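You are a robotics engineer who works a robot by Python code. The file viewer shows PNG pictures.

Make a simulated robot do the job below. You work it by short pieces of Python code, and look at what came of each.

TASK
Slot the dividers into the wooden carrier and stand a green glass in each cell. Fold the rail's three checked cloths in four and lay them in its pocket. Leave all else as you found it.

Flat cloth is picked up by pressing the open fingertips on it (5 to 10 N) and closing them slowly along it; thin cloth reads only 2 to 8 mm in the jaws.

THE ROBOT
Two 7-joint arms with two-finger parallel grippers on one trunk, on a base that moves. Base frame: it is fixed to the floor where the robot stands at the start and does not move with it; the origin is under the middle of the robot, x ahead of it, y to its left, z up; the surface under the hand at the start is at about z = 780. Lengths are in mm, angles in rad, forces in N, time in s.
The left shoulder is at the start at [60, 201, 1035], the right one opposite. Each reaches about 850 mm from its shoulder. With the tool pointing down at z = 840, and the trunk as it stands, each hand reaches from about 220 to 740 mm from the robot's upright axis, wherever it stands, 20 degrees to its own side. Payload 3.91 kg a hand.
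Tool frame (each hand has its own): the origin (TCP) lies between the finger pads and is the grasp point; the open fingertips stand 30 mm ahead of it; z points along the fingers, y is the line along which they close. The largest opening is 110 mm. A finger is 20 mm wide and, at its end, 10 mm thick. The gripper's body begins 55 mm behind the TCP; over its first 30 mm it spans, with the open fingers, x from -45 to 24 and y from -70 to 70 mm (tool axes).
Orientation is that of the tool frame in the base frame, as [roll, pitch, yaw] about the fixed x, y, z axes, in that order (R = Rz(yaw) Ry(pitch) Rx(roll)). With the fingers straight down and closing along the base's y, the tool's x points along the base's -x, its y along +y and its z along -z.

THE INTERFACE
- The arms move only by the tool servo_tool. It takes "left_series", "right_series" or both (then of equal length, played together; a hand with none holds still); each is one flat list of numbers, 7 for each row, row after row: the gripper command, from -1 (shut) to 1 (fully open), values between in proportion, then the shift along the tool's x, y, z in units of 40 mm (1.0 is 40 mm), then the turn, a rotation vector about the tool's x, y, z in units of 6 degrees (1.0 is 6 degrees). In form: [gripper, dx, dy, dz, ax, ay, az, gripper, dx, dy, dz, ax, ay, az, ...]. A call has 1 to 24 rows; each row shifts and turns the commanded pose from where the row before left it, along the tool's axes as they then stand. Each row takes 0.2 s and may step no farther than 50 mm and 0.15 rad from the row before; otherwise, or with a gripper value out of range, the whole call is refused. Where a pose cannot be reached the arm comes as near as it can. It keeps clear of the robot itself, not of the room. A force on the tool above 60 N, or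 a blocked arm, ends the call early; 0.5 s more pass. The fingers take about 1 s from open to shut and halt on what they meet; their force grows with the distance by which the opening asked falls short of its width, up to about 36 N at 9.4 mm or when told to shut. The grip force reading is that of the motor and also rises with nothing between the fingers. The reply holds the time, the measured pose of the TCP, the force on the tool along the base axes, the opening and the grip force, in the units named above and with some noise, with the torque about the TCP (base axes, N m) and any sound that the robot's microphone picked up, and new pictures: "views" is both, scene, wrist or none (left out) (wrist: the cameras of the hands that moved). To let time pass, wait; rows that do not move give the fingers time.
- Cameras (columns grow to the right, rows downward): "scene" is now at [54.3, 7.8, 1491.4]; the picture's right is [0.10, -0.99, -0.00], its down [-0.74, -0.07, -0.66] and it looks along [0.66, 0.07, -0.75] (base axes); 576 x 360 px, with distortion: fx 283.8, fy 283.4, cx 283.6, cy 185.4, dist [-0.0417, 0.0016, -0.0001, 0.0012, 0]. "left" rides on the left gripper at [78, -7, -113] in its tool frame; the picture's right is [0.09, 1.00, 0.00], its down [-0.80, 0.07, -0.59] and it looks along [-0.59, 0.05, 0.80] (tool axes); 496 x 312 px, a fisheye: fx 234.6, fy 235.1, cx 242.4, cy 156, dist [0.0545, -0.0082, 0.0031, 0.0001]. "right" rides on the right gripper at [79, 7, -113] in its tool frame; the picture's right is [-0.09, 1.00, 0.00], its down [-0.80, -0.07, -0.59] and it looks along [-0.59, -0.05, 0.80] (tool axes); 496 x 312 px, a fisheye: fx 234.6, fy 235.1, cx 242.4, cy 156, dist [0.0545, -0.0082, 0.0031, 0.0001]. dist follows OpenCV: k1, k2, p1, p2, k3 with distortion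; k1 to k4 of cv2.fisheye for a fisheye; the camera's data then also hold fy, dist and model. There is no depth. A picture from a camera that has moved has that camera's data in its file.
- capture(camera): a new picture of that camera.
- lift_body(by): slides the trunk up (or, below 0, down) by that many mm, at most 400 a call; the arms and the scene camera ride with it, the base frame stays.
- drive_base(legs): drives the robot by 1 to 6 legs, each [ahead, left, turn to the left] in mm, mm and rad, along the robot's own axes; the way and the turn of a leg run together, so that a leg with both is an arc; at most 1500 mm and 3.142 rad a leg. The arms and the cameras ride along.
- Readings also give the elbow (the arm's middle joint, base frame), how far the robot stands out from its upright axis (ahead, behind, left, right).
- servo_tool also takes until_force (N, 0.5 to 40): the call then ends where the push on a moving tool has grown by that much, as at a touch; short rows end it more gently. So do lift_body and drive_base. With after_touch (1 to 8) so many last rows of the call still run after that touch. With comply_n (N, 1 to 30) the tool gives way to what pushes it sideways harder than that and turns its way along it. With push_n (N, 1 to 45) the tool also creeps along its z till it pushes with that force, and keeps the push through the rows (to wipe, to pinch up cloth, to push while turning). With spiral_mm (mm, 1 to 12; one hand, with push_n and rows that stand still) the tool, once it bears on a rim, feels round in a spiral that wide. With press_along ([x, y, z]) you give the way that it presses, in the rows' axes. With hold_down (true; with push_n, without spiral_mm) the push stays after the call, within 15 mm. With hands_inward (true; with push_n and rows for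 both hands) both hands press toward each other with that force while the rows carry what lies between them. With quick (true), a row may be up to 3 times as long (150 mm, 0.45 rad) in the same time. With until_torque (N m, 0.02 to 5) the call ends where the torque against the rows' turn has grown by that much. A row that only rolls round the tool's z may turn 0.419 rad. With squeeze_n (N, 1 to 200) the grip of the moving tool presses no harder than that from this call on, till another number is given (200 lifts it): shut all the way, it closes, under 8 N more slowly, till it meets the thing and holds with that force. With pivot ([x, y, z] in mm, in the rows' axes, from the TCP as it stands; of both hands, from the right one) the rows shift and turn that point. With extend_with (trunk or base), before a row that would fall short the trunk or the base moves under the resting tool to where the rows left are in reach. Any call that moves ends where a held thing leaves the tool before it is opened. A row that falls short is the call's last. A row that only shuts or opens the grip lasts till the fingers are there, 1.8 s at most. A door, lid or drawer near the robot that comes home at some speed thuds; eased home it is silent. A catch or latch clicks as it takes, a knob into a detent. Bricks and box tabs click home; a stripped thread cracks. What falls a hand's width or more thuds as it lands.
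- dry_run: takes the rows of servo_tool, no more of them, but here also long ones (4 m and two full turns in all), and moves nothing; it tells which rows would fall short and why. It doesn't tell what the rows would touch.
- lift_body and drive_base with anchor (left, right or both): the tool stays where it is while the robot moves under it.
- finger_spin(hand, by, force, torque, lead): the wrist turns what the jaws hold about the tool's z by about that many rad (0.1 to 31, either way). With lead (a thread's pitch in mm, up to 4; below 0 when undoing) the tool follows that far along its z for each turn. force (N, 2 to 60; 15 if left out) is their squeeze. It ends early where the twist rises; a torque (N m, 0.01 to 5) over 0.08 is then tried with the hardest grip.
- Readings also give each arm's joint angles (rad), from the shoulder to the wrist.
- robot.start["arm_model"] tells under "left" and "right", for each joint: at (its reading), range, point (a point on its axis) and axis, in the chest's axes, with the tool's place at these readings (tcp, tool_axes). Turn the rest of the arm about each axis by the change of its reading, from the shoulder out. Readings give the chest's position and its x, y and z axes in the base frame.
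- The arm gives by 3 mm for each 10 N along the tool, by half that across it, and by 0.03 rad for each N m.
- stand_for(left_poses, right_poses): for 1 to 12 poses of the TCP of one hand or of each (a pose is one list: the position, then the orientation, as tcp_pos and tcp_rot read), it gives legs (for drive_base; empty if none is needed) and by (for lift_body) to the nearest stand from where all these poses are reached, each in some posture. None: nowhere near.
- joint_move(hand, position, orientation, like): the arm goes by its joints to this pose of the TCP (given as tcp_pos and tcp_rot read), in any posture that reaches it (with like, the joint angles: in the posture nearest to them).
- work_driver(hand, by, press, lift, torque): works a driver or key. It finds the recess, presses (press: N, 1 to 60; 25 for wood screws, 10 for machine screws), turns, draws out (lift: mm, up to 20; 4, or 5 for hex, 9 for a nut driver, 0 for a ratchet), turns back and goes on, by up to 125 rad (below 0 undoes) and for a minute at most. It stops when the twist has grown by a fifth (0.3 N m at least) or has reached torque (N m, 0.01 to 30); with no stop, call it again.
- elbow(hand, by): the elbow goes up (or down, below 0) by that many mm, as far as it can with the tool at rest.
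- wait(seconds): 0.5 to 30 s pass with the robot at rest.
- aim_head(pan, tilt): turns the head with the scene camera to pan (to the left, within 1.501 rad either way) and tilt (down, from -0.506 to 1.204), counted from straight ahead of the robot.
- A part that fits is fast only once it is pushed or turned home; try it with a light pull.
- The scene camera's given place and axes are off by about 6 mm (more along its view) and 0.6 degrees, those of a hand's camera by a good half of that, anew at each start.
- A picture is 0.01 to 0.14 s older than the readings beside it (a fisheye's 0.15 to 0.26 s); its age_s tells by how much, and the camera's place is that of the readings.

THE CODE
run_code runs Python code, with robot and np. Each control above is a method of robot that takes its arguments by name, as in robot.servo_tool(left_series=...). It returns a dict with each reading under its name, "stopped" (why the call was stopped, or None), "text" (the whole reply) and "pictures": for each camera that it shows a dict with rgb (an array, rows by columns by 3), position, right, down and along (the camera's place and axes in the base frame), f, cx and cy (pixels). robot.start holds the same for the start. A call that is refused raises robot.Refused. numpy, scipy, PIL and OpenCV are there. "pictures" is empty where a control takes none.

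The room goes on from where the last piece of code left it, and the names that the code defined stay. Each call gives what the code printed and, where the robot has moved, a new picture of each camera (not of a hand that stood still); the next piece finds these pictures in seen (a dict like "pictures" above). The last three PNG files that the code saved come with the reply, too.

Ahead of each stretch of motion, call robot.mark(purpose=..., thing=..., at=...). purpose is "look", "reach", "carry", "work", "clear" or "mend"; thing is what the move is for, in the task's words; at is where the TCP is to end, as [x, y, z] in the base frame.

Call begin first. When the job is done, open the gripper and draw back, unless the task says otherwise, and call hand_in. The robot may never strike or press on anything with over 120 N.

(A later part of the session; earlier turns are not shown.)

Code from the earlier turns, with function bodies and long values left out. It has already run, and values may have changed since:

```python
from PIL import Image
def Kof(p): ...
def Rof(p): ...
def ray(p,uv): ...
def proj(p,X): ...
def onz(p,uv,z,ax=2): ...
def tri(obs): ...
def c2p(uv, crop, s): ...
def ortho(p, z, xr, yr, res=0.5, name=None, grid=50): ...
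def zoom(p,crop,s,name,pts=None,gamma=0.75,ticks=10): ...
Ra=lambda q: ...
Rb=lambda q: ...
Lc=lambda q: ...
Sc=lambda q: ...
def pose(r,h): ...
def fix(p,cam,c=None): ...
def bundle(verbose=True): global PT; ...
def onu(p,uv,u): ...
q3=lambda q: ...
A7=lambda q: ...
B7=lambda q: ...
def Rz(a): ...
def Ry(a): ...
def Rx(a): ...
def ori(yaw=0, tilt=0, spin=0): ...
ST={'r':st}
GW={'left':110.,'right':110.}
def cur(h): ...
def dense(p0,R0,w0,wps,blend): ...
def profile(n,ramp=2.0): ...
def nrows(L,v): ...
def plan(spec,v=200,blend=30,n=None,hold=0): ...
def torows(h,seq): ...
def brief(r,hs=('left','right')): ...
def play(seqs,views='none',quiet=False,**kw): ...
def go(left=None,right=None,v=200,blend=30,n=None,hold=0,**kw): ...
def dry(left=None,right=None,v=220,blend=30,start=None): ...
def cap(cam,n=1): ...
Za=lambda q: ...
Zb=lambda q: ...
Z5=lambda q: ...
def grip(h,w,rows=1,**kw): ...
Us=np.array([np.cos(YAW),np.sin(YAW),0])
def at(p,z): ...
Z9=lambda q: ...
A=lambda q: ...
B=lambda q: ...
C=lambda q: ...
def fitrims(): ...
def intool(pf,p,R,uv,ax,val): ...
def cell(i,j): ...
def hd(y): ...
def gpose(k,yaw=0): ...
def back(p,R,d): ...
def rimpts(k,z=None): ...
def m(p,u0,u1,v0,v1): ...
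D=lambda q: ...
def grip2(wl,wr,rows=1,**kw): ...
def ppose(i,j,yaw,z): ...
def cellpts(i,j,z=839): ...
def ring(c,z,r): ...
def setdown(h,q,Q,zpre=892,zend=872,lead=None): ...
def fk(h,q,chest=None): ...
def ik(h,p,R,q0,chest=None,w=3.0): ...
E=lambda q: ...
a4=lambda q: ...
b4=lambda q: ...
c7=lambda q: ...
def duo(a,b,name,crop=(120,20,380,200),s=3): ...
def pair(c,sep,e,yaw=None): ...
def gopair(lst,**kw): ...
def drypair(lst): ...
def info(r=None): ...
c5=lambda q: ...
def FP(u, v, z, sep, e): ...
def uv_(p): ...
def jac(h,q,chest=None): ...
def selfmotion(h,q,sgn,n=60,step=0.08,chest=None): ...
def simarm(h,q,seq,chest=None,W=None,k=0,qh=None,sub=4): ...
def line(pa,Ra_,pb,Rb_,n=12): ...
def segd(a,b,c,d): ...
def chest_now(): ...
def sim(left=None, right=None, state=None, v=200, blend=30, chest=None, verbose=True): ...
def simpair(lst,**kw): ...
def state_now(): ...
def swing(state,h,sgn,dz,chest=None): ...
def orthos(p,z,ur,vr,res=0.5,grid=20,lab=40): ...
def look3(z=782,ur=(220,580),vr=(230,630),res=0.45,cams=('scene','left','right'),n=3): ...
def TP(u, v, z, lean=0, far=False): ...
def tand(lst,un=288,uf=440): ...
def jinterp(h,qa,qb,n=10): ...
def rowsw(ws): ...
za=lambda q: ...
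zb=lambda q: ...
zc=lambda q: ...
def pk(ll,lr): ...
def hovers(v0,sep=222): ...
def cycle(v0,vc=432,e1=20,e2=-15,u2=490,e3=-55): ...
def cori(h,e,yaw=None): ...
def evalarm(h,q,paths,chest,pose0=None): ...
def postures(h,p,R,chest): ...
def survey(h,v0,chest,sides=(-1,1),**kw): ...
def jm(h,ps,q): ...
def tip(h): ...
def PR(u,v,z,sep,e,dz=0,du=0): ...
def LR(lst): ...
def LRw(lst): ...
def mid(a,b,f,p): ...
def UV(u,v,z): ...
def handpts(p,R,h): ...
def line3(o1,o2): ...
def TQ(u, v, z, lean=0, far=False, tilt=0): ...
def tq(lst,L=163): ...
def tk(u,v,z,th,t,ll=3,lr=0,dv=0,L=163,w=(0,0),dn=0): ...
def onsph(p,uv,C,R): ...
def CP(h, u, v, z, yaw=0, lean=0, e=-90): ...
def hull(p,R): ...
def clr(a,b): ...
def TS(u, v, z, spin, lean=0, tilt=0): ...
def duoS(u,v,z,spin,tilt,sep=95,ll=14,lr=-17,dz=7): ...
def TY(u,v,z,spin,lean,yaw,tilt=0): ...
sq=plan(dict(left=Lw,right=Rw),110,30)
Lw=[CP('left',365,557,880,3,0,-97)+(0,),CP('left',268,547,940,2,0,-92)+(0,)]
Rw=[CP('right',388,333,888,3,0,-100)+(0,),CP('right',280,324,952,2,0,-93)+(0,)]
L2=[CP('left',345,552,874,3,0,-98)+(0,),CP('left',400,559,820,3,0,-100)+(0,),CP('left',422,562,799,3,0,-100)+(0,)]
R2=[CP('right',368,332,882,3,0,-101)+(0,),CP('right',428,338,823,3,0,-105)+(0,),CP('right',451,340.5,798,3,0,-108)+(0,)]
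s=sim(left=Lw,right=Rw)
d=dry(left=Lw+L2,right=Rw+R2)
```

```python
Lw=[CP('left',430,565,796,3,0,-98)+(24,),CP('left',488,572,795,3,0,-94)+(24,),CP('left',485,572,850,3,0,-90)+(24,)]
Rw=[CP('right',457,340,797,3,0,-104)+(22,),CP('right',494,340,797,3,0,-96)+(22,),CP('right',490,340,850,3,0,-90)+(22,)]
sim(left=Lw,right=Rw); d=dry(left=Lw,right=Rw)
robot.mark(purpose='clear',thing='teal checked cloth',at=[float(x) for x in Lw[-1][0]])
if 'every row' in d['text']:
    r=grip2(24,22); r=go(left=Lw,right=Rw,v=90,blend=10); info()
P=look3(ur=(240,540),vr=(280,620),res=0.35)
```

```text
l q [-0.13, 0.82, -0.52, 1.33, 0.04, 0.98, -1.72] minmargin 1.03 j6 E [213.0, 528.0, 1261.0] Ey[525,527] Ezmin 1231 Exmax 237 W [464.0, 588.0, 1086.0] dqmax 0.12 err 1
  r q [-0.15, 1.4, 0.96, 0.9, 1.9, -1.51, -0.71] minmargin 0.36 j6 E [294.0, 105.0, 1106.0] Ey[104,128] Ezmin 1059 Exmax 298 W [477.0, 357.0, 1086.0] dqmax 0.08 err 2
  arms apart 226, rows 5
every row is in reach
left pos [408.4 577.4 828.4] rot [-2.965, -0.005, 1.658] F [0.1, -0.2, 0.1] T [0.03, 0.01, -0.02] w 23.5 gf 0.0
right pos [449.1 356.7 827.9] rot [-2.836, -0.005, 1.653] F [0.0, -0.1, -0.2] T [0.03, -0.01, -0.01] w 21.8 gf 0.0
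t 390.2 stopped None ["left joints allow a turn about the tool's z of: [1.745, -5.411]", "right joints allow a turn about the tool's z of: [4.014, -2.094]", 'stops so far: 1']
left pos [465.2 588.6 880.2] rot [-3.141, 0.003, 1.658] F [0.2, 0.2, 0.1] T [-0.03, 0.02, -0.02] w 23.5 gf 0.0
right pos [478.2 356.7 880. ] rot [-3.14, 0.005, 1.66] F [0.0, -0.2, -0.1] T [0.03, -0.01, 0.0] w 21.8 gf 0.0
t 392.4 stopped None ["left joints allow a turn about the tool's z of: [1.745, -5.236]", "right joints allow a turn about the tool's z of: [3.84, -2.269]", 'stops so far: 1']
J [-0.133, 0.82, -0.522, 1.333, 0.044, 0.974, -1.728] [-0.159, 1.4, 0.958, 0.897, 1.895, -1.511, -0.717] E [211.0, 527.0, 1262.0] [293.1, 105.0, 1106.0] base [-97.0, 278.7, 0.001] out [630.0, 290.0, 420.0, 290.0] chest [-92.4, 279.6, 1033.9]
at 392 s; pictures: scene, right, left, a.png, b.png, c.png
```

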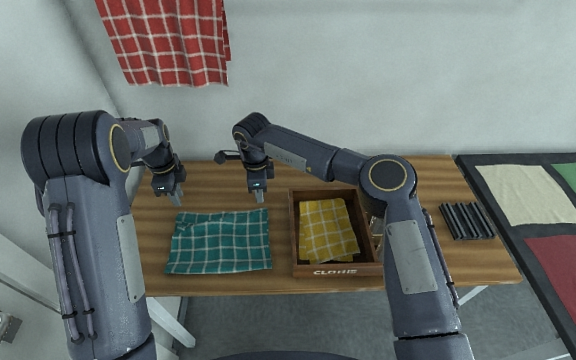

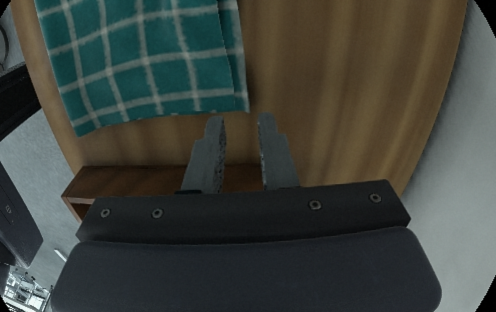

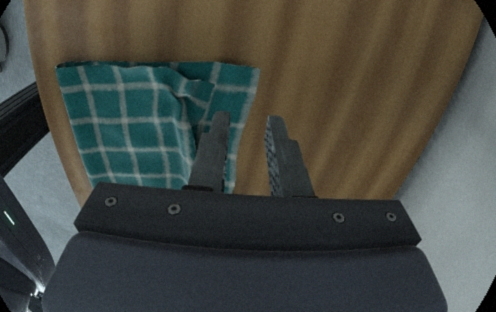

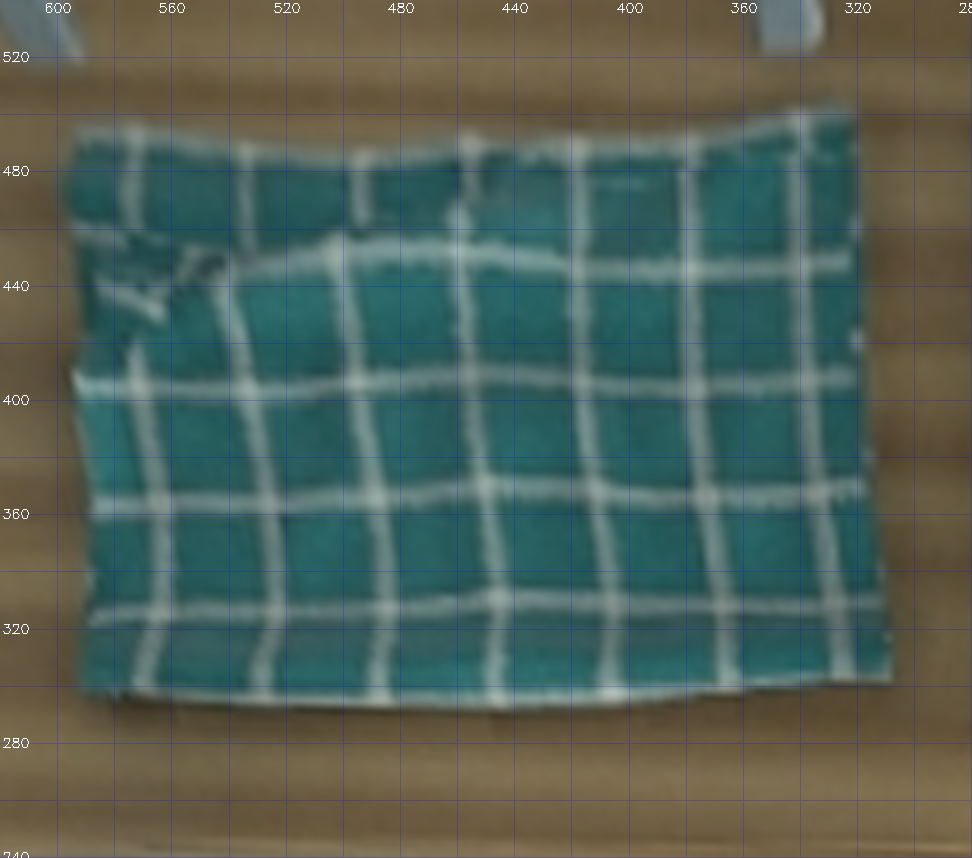

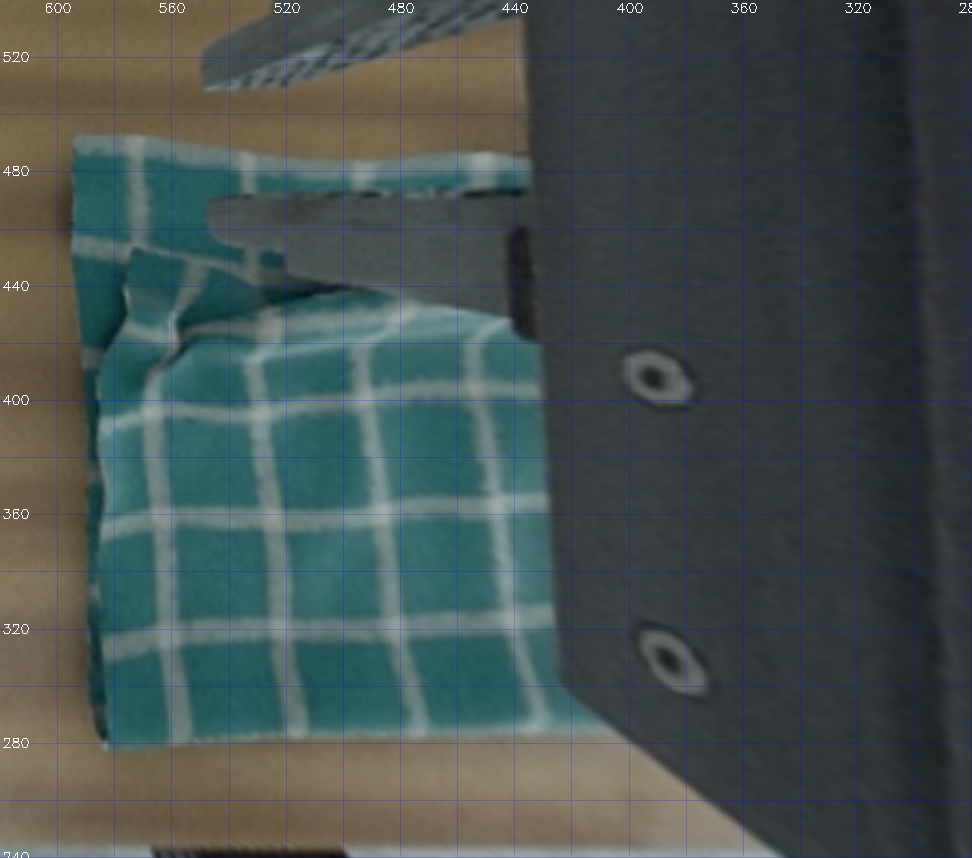

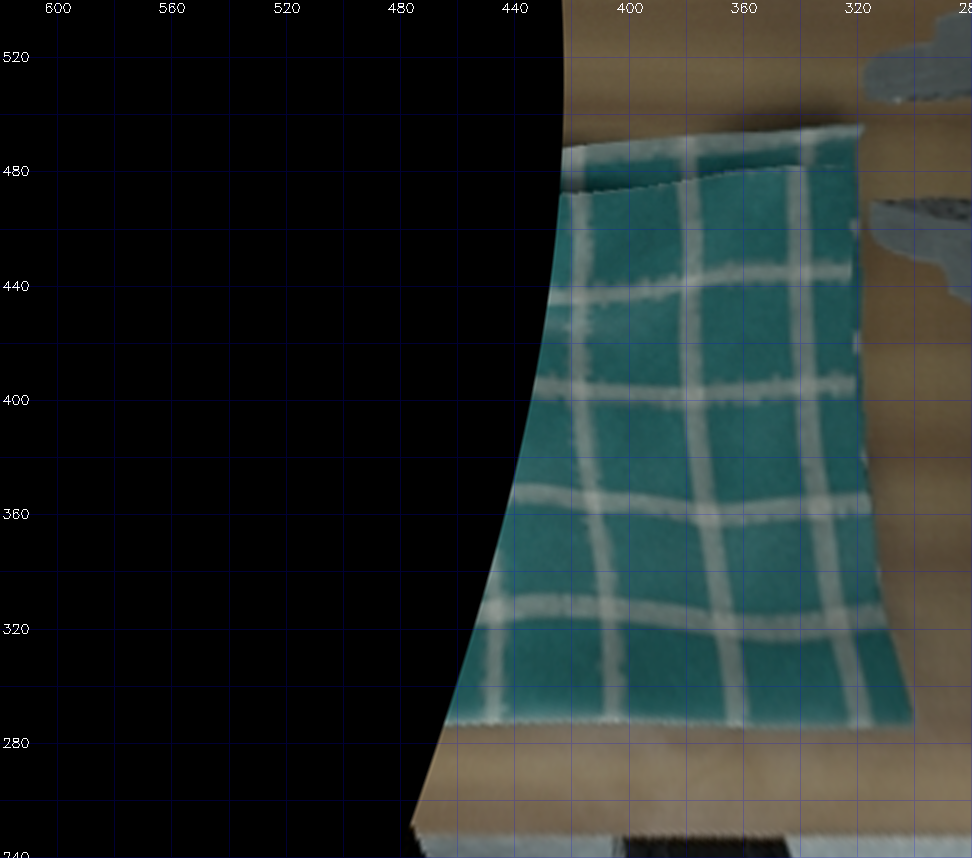

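```python
tl=CP('left',420.5,551,788,20,0,-90)
Lw=[CP('left',424,553,830,20,0,-90)+(34,),tl+(34,)]
sim(left=Lw); d=dry(left=Lw)
robot.mark(purpose='work',thing='teal checked cloth',at=[float(x) for x in tl[0]])
r=go(left=Lw,v=130,blend=15)
p,R=cur('left'); dirw=Rz(np.radians(20))@Us; st=R.T@dirw; print(st.round(2))
P={c:fix(cap(c,2),c) for c in('left',)}
zoom(P['left'],(130,40,370,200),4,'a.png',gamma=0.6)
```

```text
l q [-0.21, 0.83, -0.58, 1.65, 0.12, 0.69, -1.47] minmargin 1.01 j4 E [211.0, 510.0, 1266.0] Ey[509,525] Ezmin 1265 Exmax 210 W [401.0, 565.0, 1025.0] dqmax 0.10 err 2
  arms apart 220, rows 6
every row is in reach
left pos [401.  565.4 817.4] rot [3.14, 0.002, 1.958] F [0.3, 0.1, 0.2] T [-0.02, 0.04, 0.01] w 33.6 gf 0.1
t 394.4 stopped None ["left joints allow a turn about the tool's z of: [2.269, -5.236]", 'stops so far: 1']
[-0.  1.  0.]
at 394 s; pictures: scene, left, a.png
```

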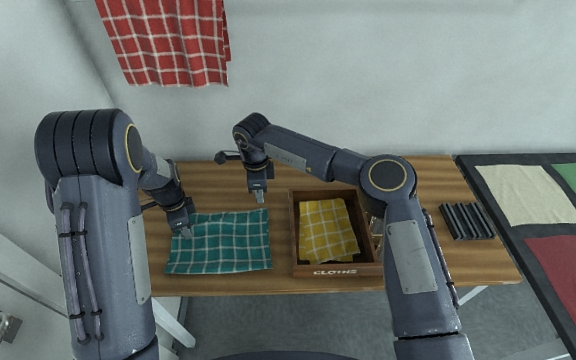

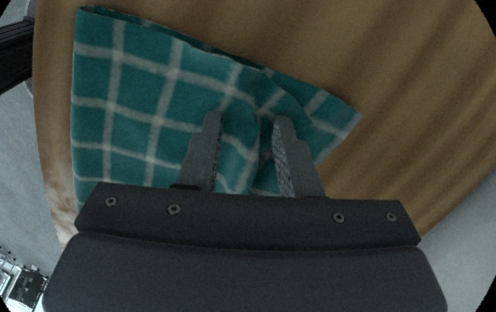

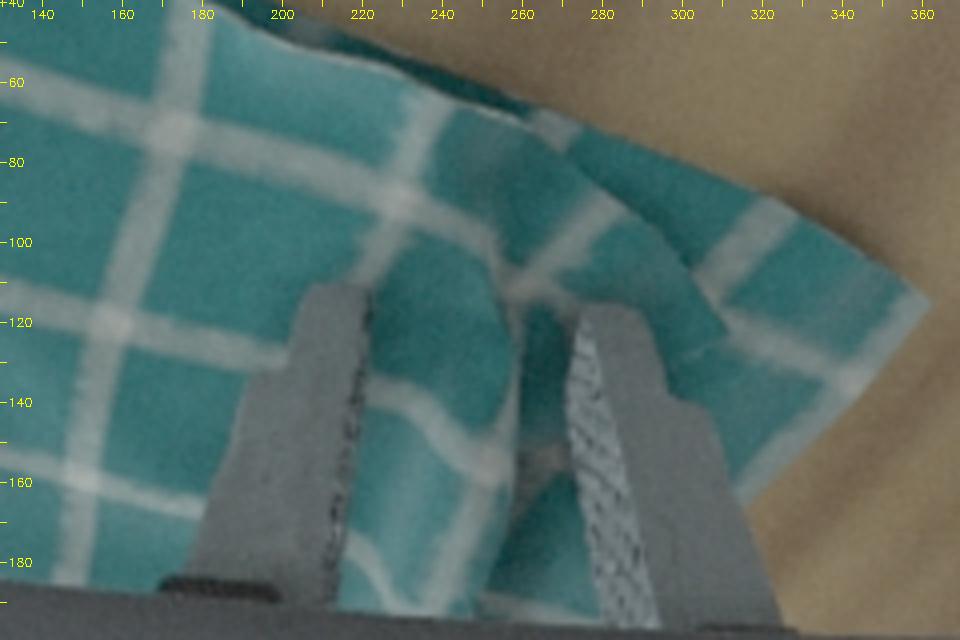

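```python
rows=rowsw([34]*4)
for w in (39,44,49,54): rows+=[w/55-1,0,2.5/40,0,0,0,0]
rows+=rowsw([54]*2)
r=robot.servo_tool(left_series=[float(x) for x in rows],push_n=4); ST['r']=r; GW['left']=54; brief(r,['left'])
P={c:fix(cap(c,2),c) for c in('scene','left')}
zoom(P['left'],(130,40,370,200),4,'a.png',gamma=0.6); Image.fromarray(orthos(P['scene'],782,(240,540),(280,620),0.35)).save('b.png')
```

```text
left pos [410.6 568.5 812.5] rot [3.14, 0.002, 1.957] F [-0.7, -0.7, 3.0] T [0.01, -0.02, -0.01] w 53.8 gf 0.0
t 396.6 stopped None ["left joints allow a turn about the tool's z of: [2.269, -5.236]", 'stops so far: 1']
at 397 s; pictures: scene, left, a.png, b.png
```

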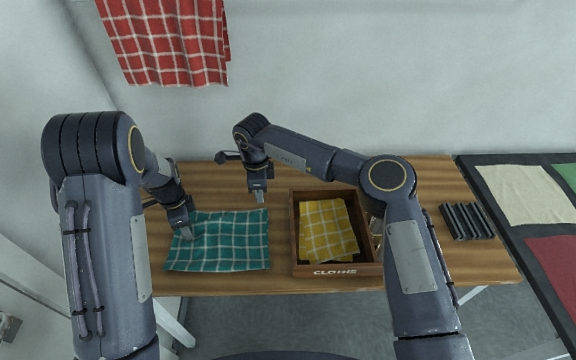

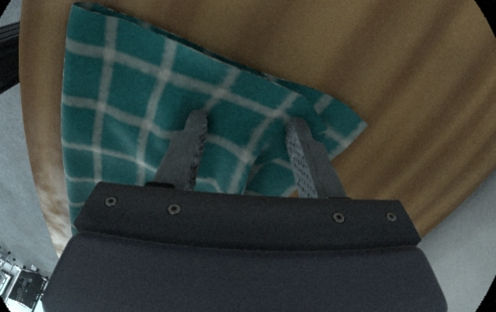

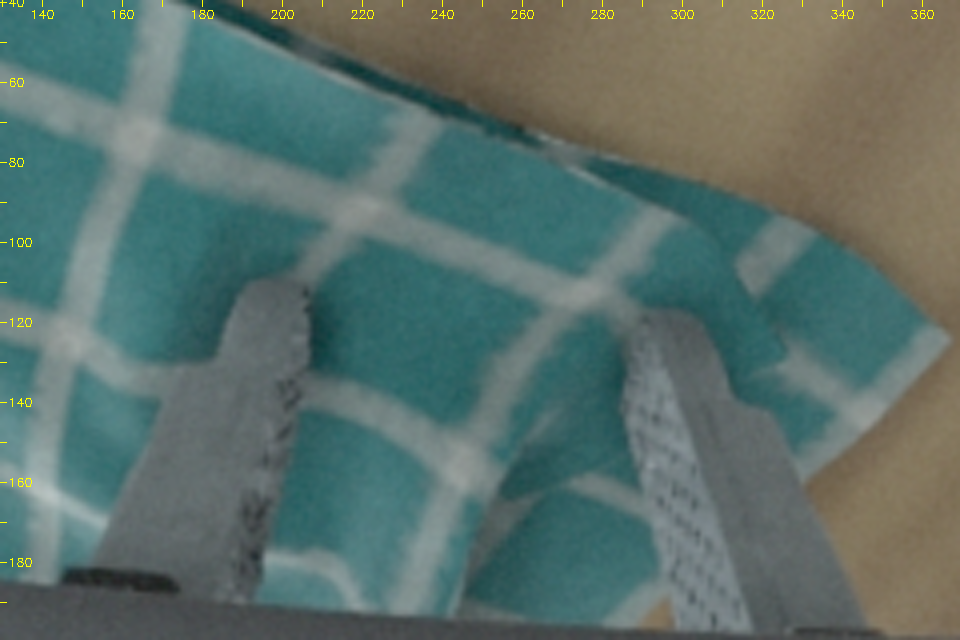

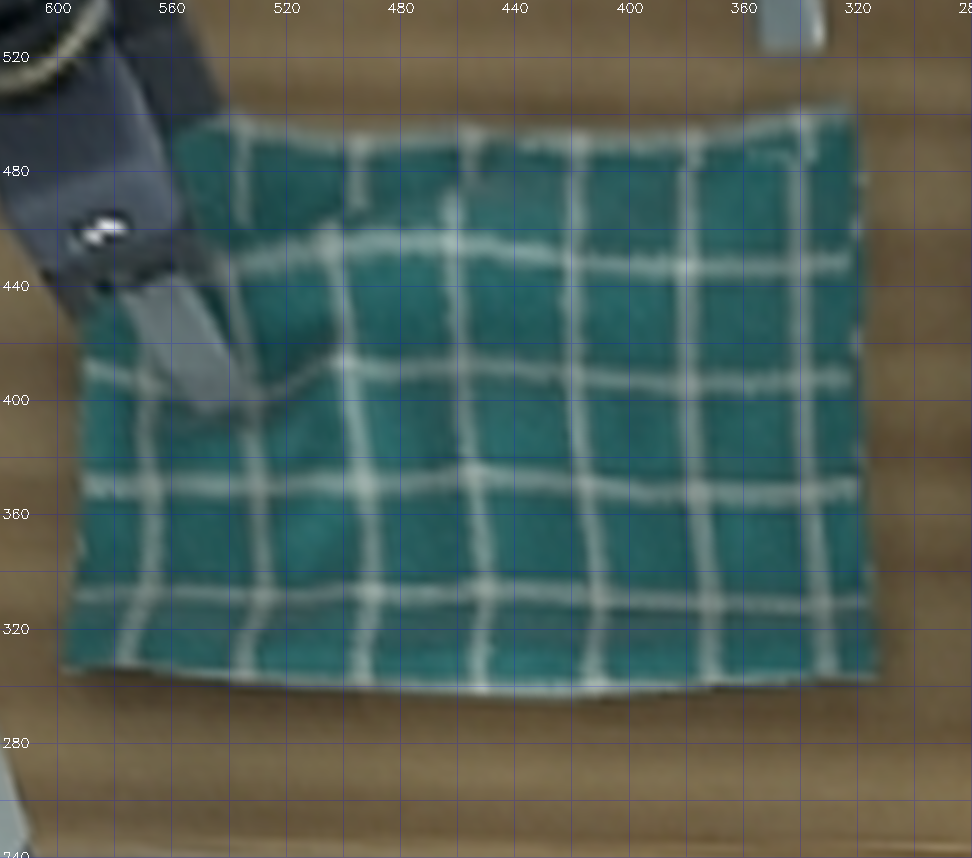

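```python
UN,UF,VC=320,484,455
Rl=cur('left')[1]; Rr=cur('right')[1]; pl=cur('left')[0]
tl=TP(UN,VC-2,800); tr=TP(UF,VC+1,800,0,True)
Lw=[(pl+[0,0,40],Rl,50),mid(Rl,tl[1],0.5,UV(345,530,880))+(50,),TP(UN,VC-2,840)+(50,),tl+(50,)]
Rw=[mid(Rr,tr[1],0.6,UV(492,345,885))+(50,),TP(UF,VC+1,835,0,True)+(50,),tr+(50,)]
s=sim(left=Lw,right=Rw); d=dry(left=Lw,right=Rw)
sq=plan(dict(left=Lw,right=Rw),200,25); print([clr(a,b) for a,b in zip(sq['left'],sq['right'])])
s1=sim(**tand([(0,VC,835,0,0,0),(3,VC-40,955,5,-4,0)],UN,UF),state=s)
```

```text
l q [-0.72, 0.84, -0.87, 2.05, 0.52, 0.54, -0.37] minmargin 0.60 j4 E [155.0, 400.0, 1303.0] Ey[399,509] Ezmin 1265 Exmax 211 W [303.0, 463.0, 1036.0] dqmax 0.10 err 2
  r q [-0.5, 1.66, 0.84, 0.38, 2.0, -1.49, 0.81] minmargin 0.34 j4 E [260.0, 240.0, 1061.0] Ey[106,239] Ezmin 1061 Exmax 293 W [467.0, 472.0, 1037.0] dqmax 0.12 err 2
  arms apart 117, rows 17
every row is in reach
[71, 72, 80, 92, 103, 103, 107, 107, 95, 74, 60, 51, 54, 63, 68, 68, 68]
  l q [-1.13, 0.58, -1.19, 1.91, 0.32, 1.01, -0.12] minmargin 0.60 j4 E [45.0, 420.0, 1358.0] Ey[399,419] Ezmin 1311 Exmax 143 W [307.0, 446.0, 1190.0] dqmax 0.11 err 2
  r q [-0.44, 1.37, 0.91, 0.51, 2.06, -1.66, 0.81] minmargin 0.34 j4 E [265.0, 186.0, 1147.0] Ey[185,239] Ezmin 1069 Exmax 266 W [472.0, 415.0, 1191.0] dqmax 0.08 err 2
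  arms apart 117, rows 6
at 397 s; pictures: scene
```

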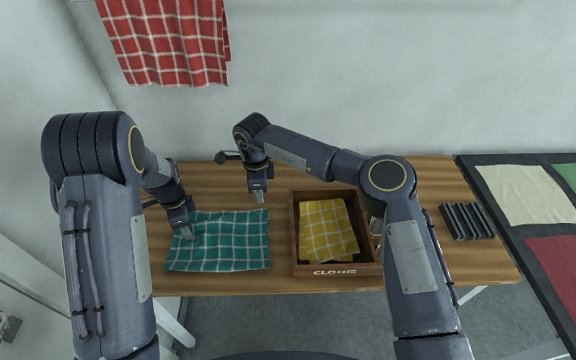

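```python
o=np.array([35.,0,0])
sh=lambda w:(w[0]-o,w[1],50)
Lw=[(pl+[0,0,40],Rl,50),mid(Rl,tl[1],0.5,UV(320,530,880))+(50,),sh(TP(UN,VC-2,840))]
Rw=[mid(Rr,tr[1],0.6,UV(480,345,885))+(50,),sh(TP(UF,VC+1,840,0,True))]
s=sim(left=Lw,right=Rw); d=dry(left=Lw,right=Rw)
sq=plan(dict(left=Lw,right=Rw),200,25); print([clr(a,b) for a,b in zip(sq['left'],sq['right'])])
robot.mark(purpose='reach',thing='teal checked cloth',at=[float(x) for x in tl[0]])
if 'every row' in d['text']:
    r=go(left=Lw,right=Rw,v=200,blend=25)
    r=robot.drive_base(legs=[[35,0,0]]); ST['r']=r
    r=go(left=[TP(UN,VC-2,803)+(50,)],right=[TP(UF,VC+1,803,0,True)+(50,)],v=100); info()
P=look3(ur=(260,540),vr=(350,560),res=0.28)
zoom(P['right'],(130,60,370,200),5,'a.png',gamma=0.55)
```

```text
l q [-0.91, 0.72, -1.02, 2.17, 0.44, 0.6, -0.31] minmargin 0.48 j4 E [103.0, 404.0, 1334.0] Ey[403,509] Ezmin 1265 Exmax 211 W [268.0, 463.0, 1076.0] dqmax 0.09 err 2
  r q [-0.45, 1.51, 0.84, 0.68, 2.02, -1.48, 0.98] minmargin 0.49 j6 E [269.0, 207.0, 1104.0] Ey[105,207] Ezmin 1103 Exmax 293 W [432.0, 472.0, 1077.0] dqmax 0.13 err 2
  arms apart 136, rows 16
every row is in reach
[71, 72, 80, 93, 106, 108, 115, 117, 106, 86, 69, 57, 58, 63, 68, 68]
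left pos [269.2 463.8 868.1] rot [3.136, 0.0, -3.11] F [0.4, 0.0, 0.2] T [0.0, 0.05, -0.01] w 49.8 gf 0.1
right pos [433.7 472.6 870.6] rot [-3.14, 0.002, 0.028] F [0.1, -0.2, -0.2] T [0.04, 0.01, 0.0] w 49.8 gf 0.1
t 400.2 stopped None ["left joints allow a turn about the tool's z of: [3.84, -3.84]", "right joints allow a turn about the tool's z of: [2.094, -4.014]", 'stops so far: 1']
left pos [304.3 463.9 832.9] rot [-3.138, -0.002, -3.103] F [0.5, 0.2, 0.0] T [-0.02, 0.06, 0.0] w 49.8 gf 0.1
right pos [468.  472.1 833.4] rot [-3.14, 0.0, 0.03] F [0.0, -0.2, 0.0] T [0.02, -0.01, 0.0] w 49.8 gf 0.1
t 402.7 stopped None ["left joints allow a turn about the tool's z of: [4.014, -4.014]", "right joints allow a turn about the tool's z of: [2.094, -4.014]", 'stops so far: 1']
J [-0.764, 0.777, -0.881, 2.182, 0.511, 0.471, -0.377] [-0.429, 1.559, 0.817, 0.702, 2.005, -1.417, 1.002] E [172.0, 408.0, 1317.0] [308.0, 206.0, 1087.0] base [-60.3, 278.2, -0.008] out [630.0, 290.0, 300.0, 290.0] chest [-57.0, 279.3, 1034.1]
at 403 s; pictures: scene, right, left, b.png, c.png, a.png
```

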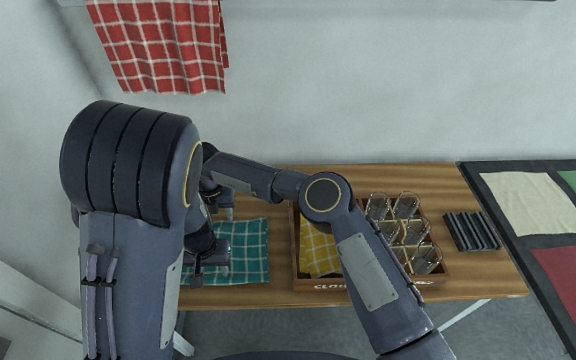

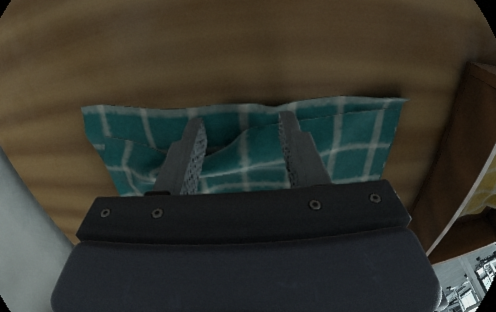

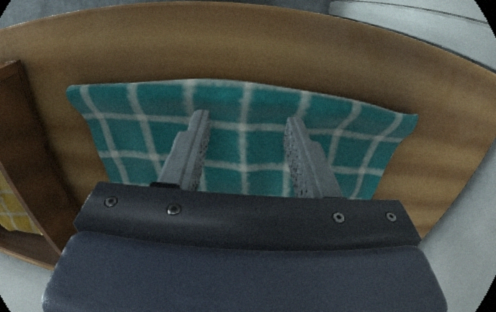

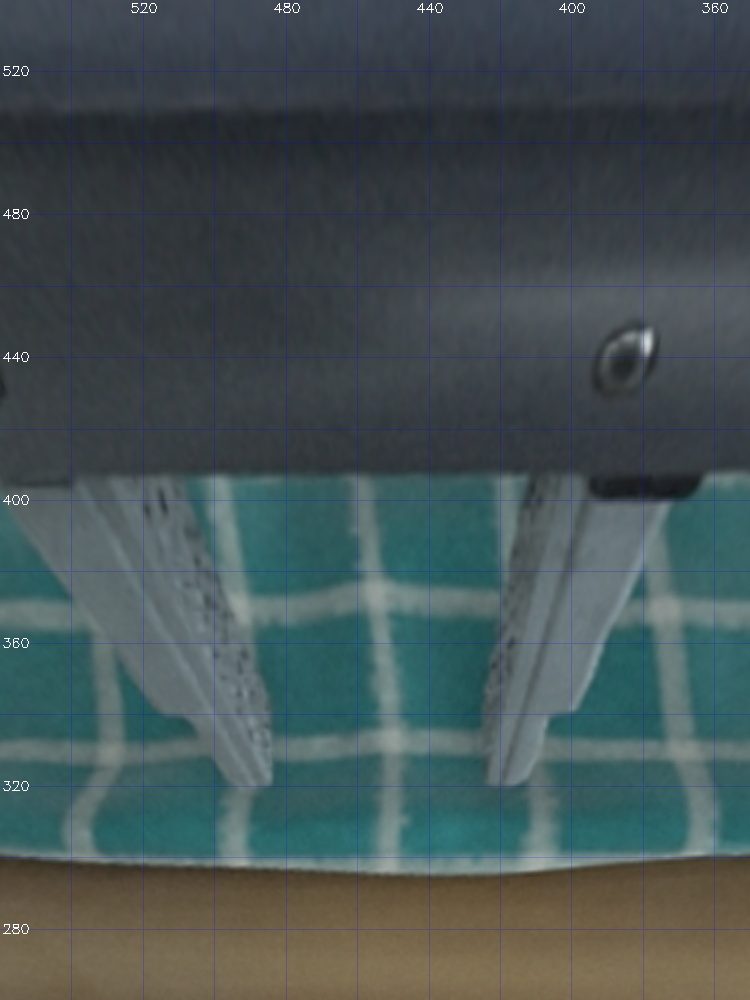

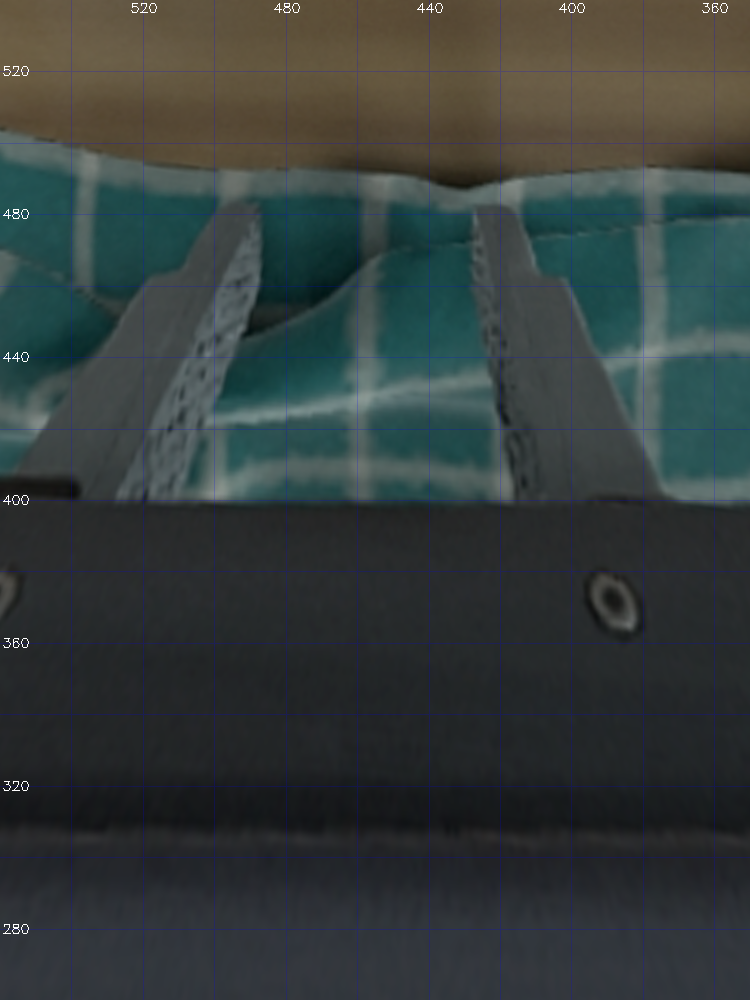

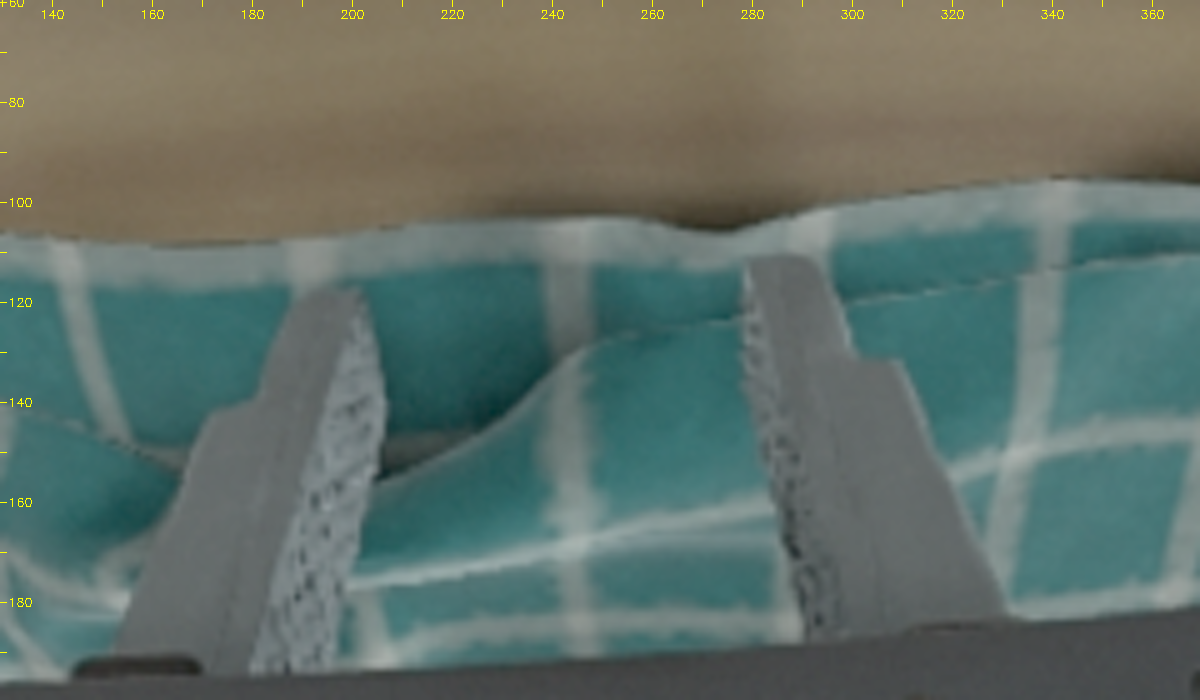

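```python
UN,UF=320,486
robot.mark(purpose='work',thing='teal checked cloth',at=[float(x) for x in TP(UN,452,783)[0]])
r=go(left=[TP(UN,452,787)+(50,)],right=[TP(UF,455,786,0,True)+(50,)],v=60)
ws=[50]*5+[41,32,23,14,0,0]
r=robot.servo_tool(left_series=rowsw(ws),right_series=rowsw(ws),push_n=7); ST['r']=r; GW['left']=GW['right']=0; brief(r)
P={c:fix(cap(c,2),c) for c in('left','right')}
duo(P['left'],P['right'],'a.png',crop=(120,50,370,200),s=4)
```

```text
left pos [304.  462.6 816.8] rot [3.142, -0.002, -3.107] F [0.3, 0.0, 0.3] T [0.0, 0.02, 0.0] w 49.8 gf 0.1
right pos [469.9 471.9 815.6] rot [-3.14, 0.002, 0.04] F [-0.3, -0.1, 0.0] T [0.03, -0.04, -0.01] w 49.8 gf 0.1
t 403.6 stopped None ["left joints allow a turn about the tool's z of: [4.014, -4.014]", "right joints allow a turn about the tool's z of: [2.094, -4.014]", 'stops so far: 1']
left pos [304.3 461.8 812.3] rot [3.142, -0.002, -3.115] F [0.7, -0.7, 4.3] T [-0.02, 0.04, 0.0] w 3.6 gf 15.5
right pos [470.1 471.  812.5] rot [-3.142, -0.004, 0.038] F [-0.9, -1.6, 7.8] T [-0.01, 0.06, 0.01] w 2.5 gf 36.1
t 411.9 stopped None ["left joints allow a turn about the tool's z of: [4.014, -4.014]", "right joints allow a turn about the tool's z of: [2.094, -4.014]", 'stops so far: 1']
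at 412 s; pictures: scene, right, left, a.png
```

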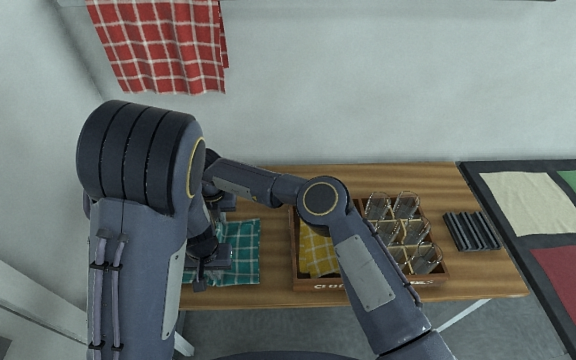

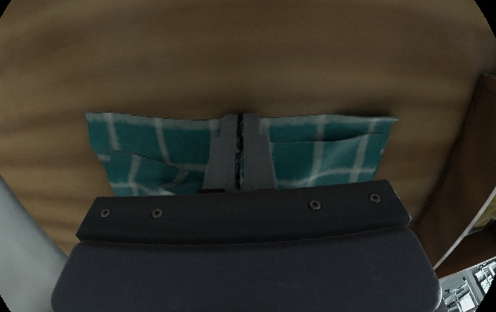

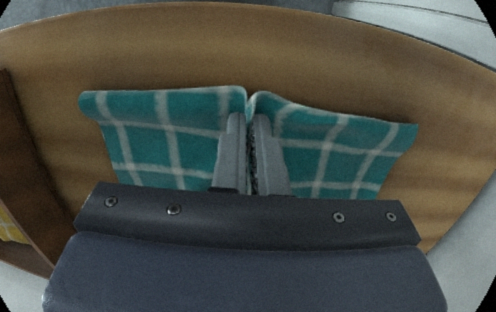

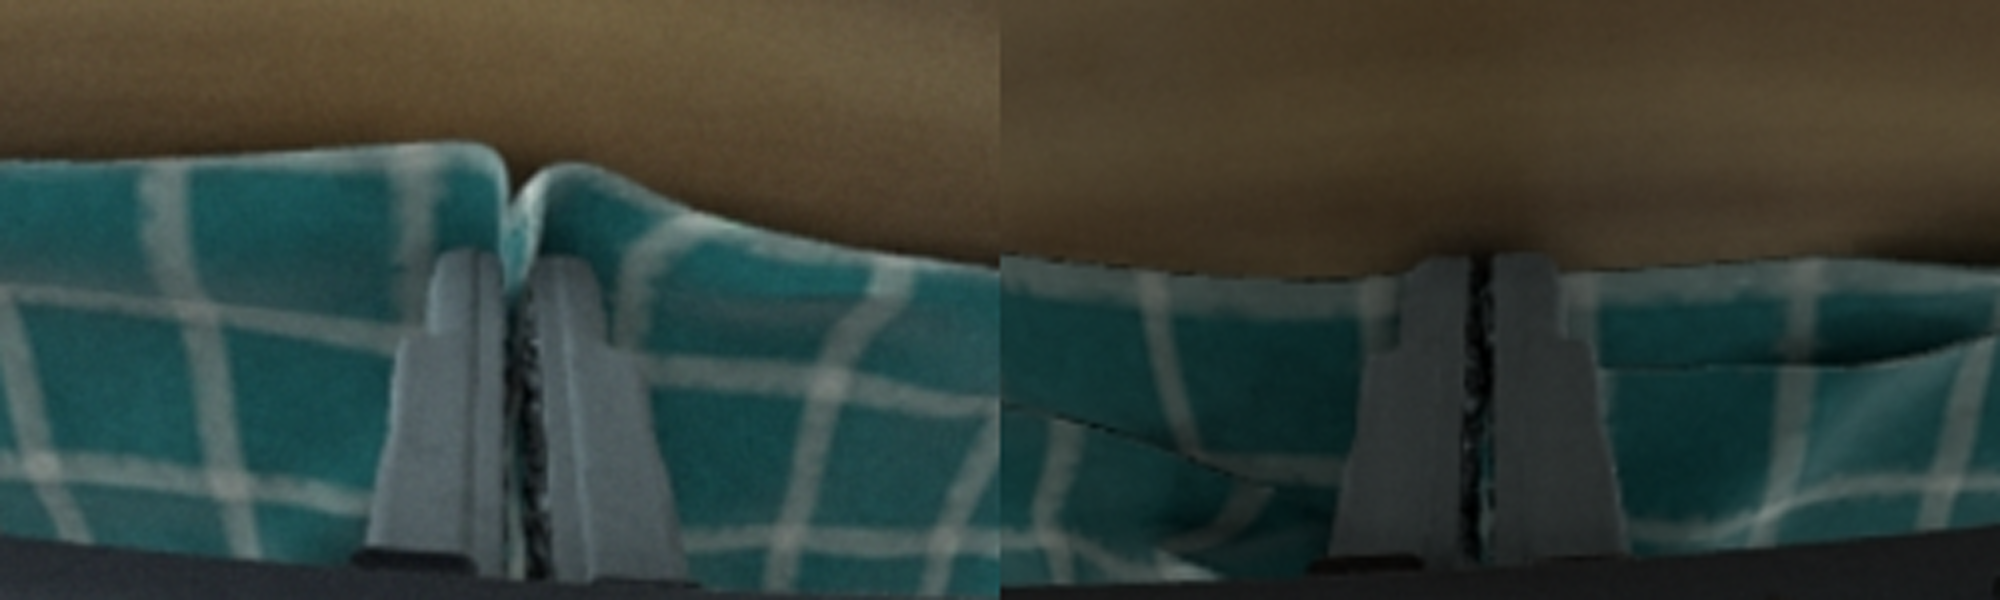

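```python
def tand2(lst):
    return dict(left=[TP(UN+du,v-1.5,z,ll)+(w,) for du,v,z,ll,lr,w in lst],right=[TP(UF+du,v+1.5,z,lr,True)+(w,) for du,v,z,ll,lr,w in lst])
robot.mark(purpose='carry',thing='teal checked cloth',at=[float(x) for x in TP(UN,453,955)[0]])
r=go(**tand2([(0,453.5,875,0,0,0)]),v=80)
P={c:fix(cap(c,2),c) for c in('left','right')}
duo(P['left'],P['right'],'a.png',crop=(100,30,390,200),s=3.4)
```

```text
left pos [303.6 462.7 902.6] rot [3.136, 0.005, -3.107] F [0.6, 0.0, 0.0] T [0.01, 0.04, 0.0] w 3.6 gf 15.2
right pos [470.3 471.6 902.2] rot [3.142, 0.005, 0.031] F [-0.2, 0.2, -0.4] T [-0.01, -0.01, -0.01] w 2.5 gf 35.8
t 414.0 stopped None ["left joints allow a turn about the tool's z of: [3.491, -3.84]", "right joints allow a turn about the tool's z of: [2.094, -3.84]", 'stops so far: 1']
at 414 s; pictures: scene, right, left, a.png
```

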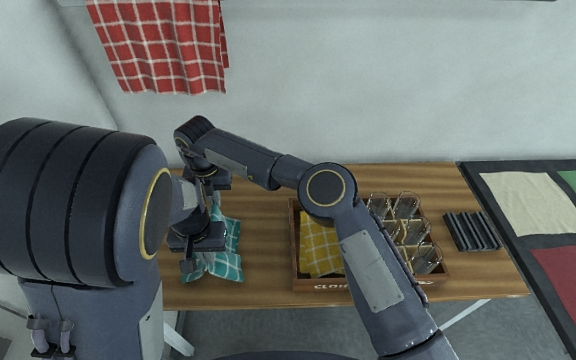

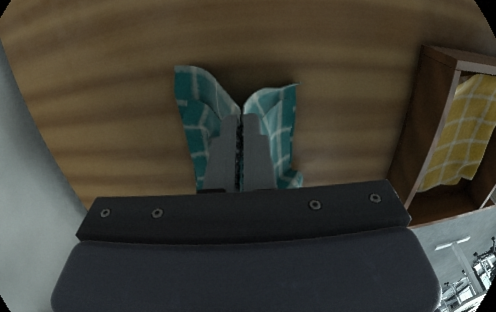

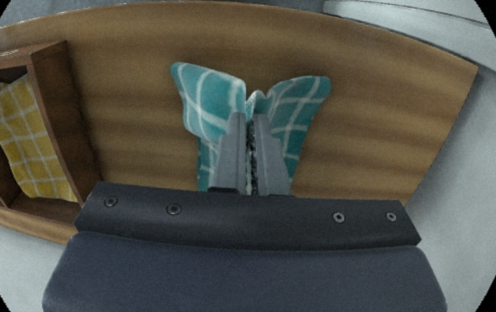

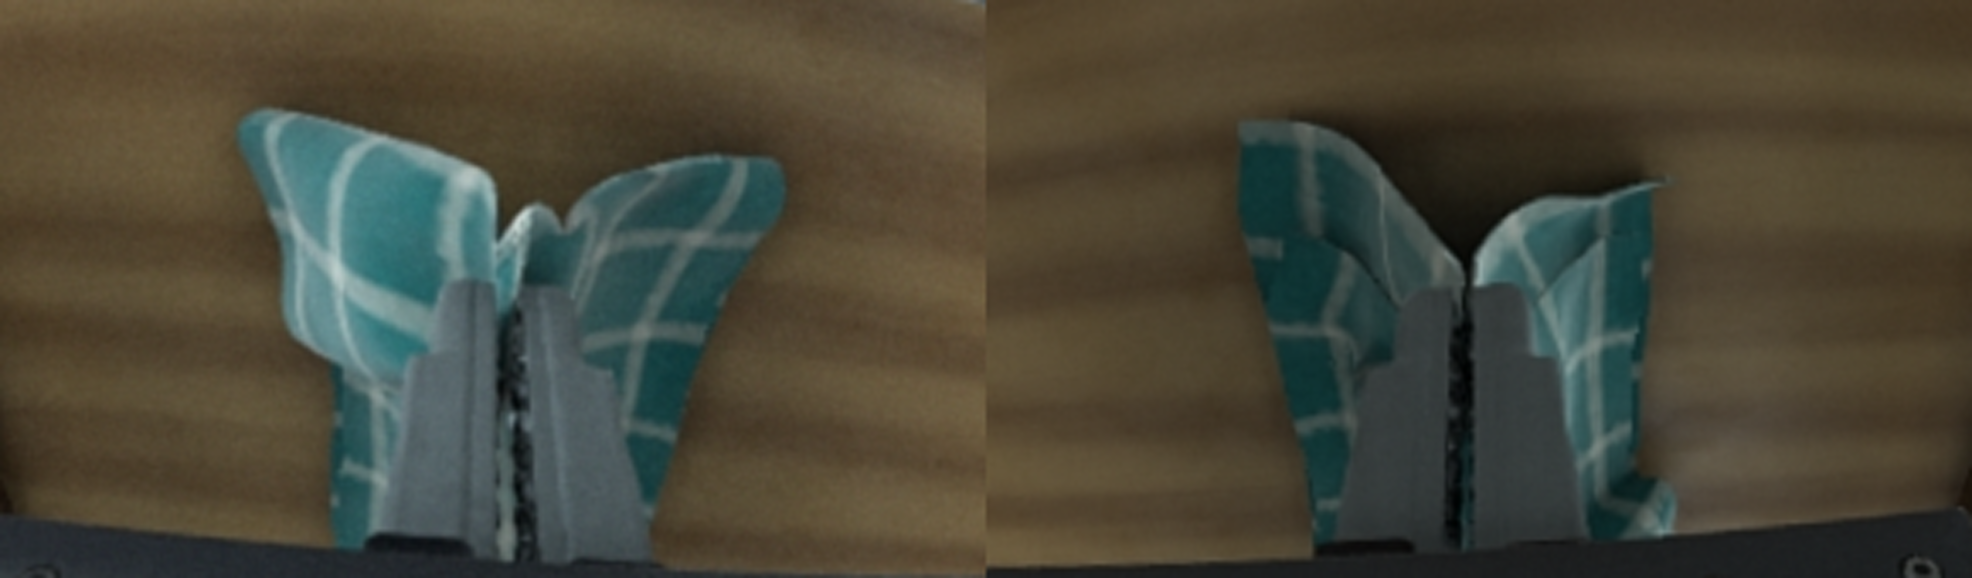

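```python
lift=tand2([(0,450,930,2,-1,0),(2,400,952,6,-3,0)])
s=sim(**lift); d=dry(**lift)
if 'every row' in d['text']: r=go(**lift,v=110); info()
P={c:fix(cap(c,2),c) for c in('scene','left','right')}
duo(P['left'],P['right'],'a.png',crop=(100,0,390,200),s=3.4); zoom(P['scene'],(190,170,400,310),5,'b.png')
```

```text
l q [-1.28, 0.52, -1.24, 2.03, 0.3, 0.97, -0.06] minmargin 0.51 j4 E [50.0, 429.0, 1365.0] Ey[414,430] Ezmin 1351 Exmax 96 W [307.0, 434.0, 1187.0] dqmax 0.10 err 1
  r q [-0.35, 1.27, 0.91, 0.83, 2.09, -1.59, 0.96] minmargin 0.40 j6 E [304.0, 144.0, 1167.0] Ey[144,208] Ezmin 1123 Exmax 304 W [473.0, 406.0, 1187.0] dqmax 0.09 err 2
  arms apart 137, rows 5
every row is in reach
left pos [308.2 412.6 981.5] rot [-3.033, -0.003, -3.107] F [0.5, 0.1, -0.1] T [0.01, 0.03, -0.02] w 3.4 gf 15.3
right pos [474.4 416.3 981.7] rot [-3.094, -0.003, 0.037] F [-0.4, -0.1, -0.2] T [0.0, -0.03, -0.01] w 2.5 gf 36.0
t 416.3 stopped None ["left joints allow a turn about the tool's z of: [3.491, -3.84]", "right joints allow a turn about the tool's z of: [2.094, -4.014]", 'stops so far: 1']
J [-1.278, 0.522, -1.243, 2.033, 0.305, 0.963, -0.063] [-0.347, 1.267, 0.913, 0.827, 2.086, -1.593, 0.963] E [50.0, 429.0, 1365.0] [303.0, 144.0, 1167.0] base [-60.3, 278.2, -0.008] out [640.0, 290.0, 290.0, 290.0] chest [-57.2, 279.1, 1034.4]
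at 417 s; pictures: scene, right, left, a.png, b.png
```

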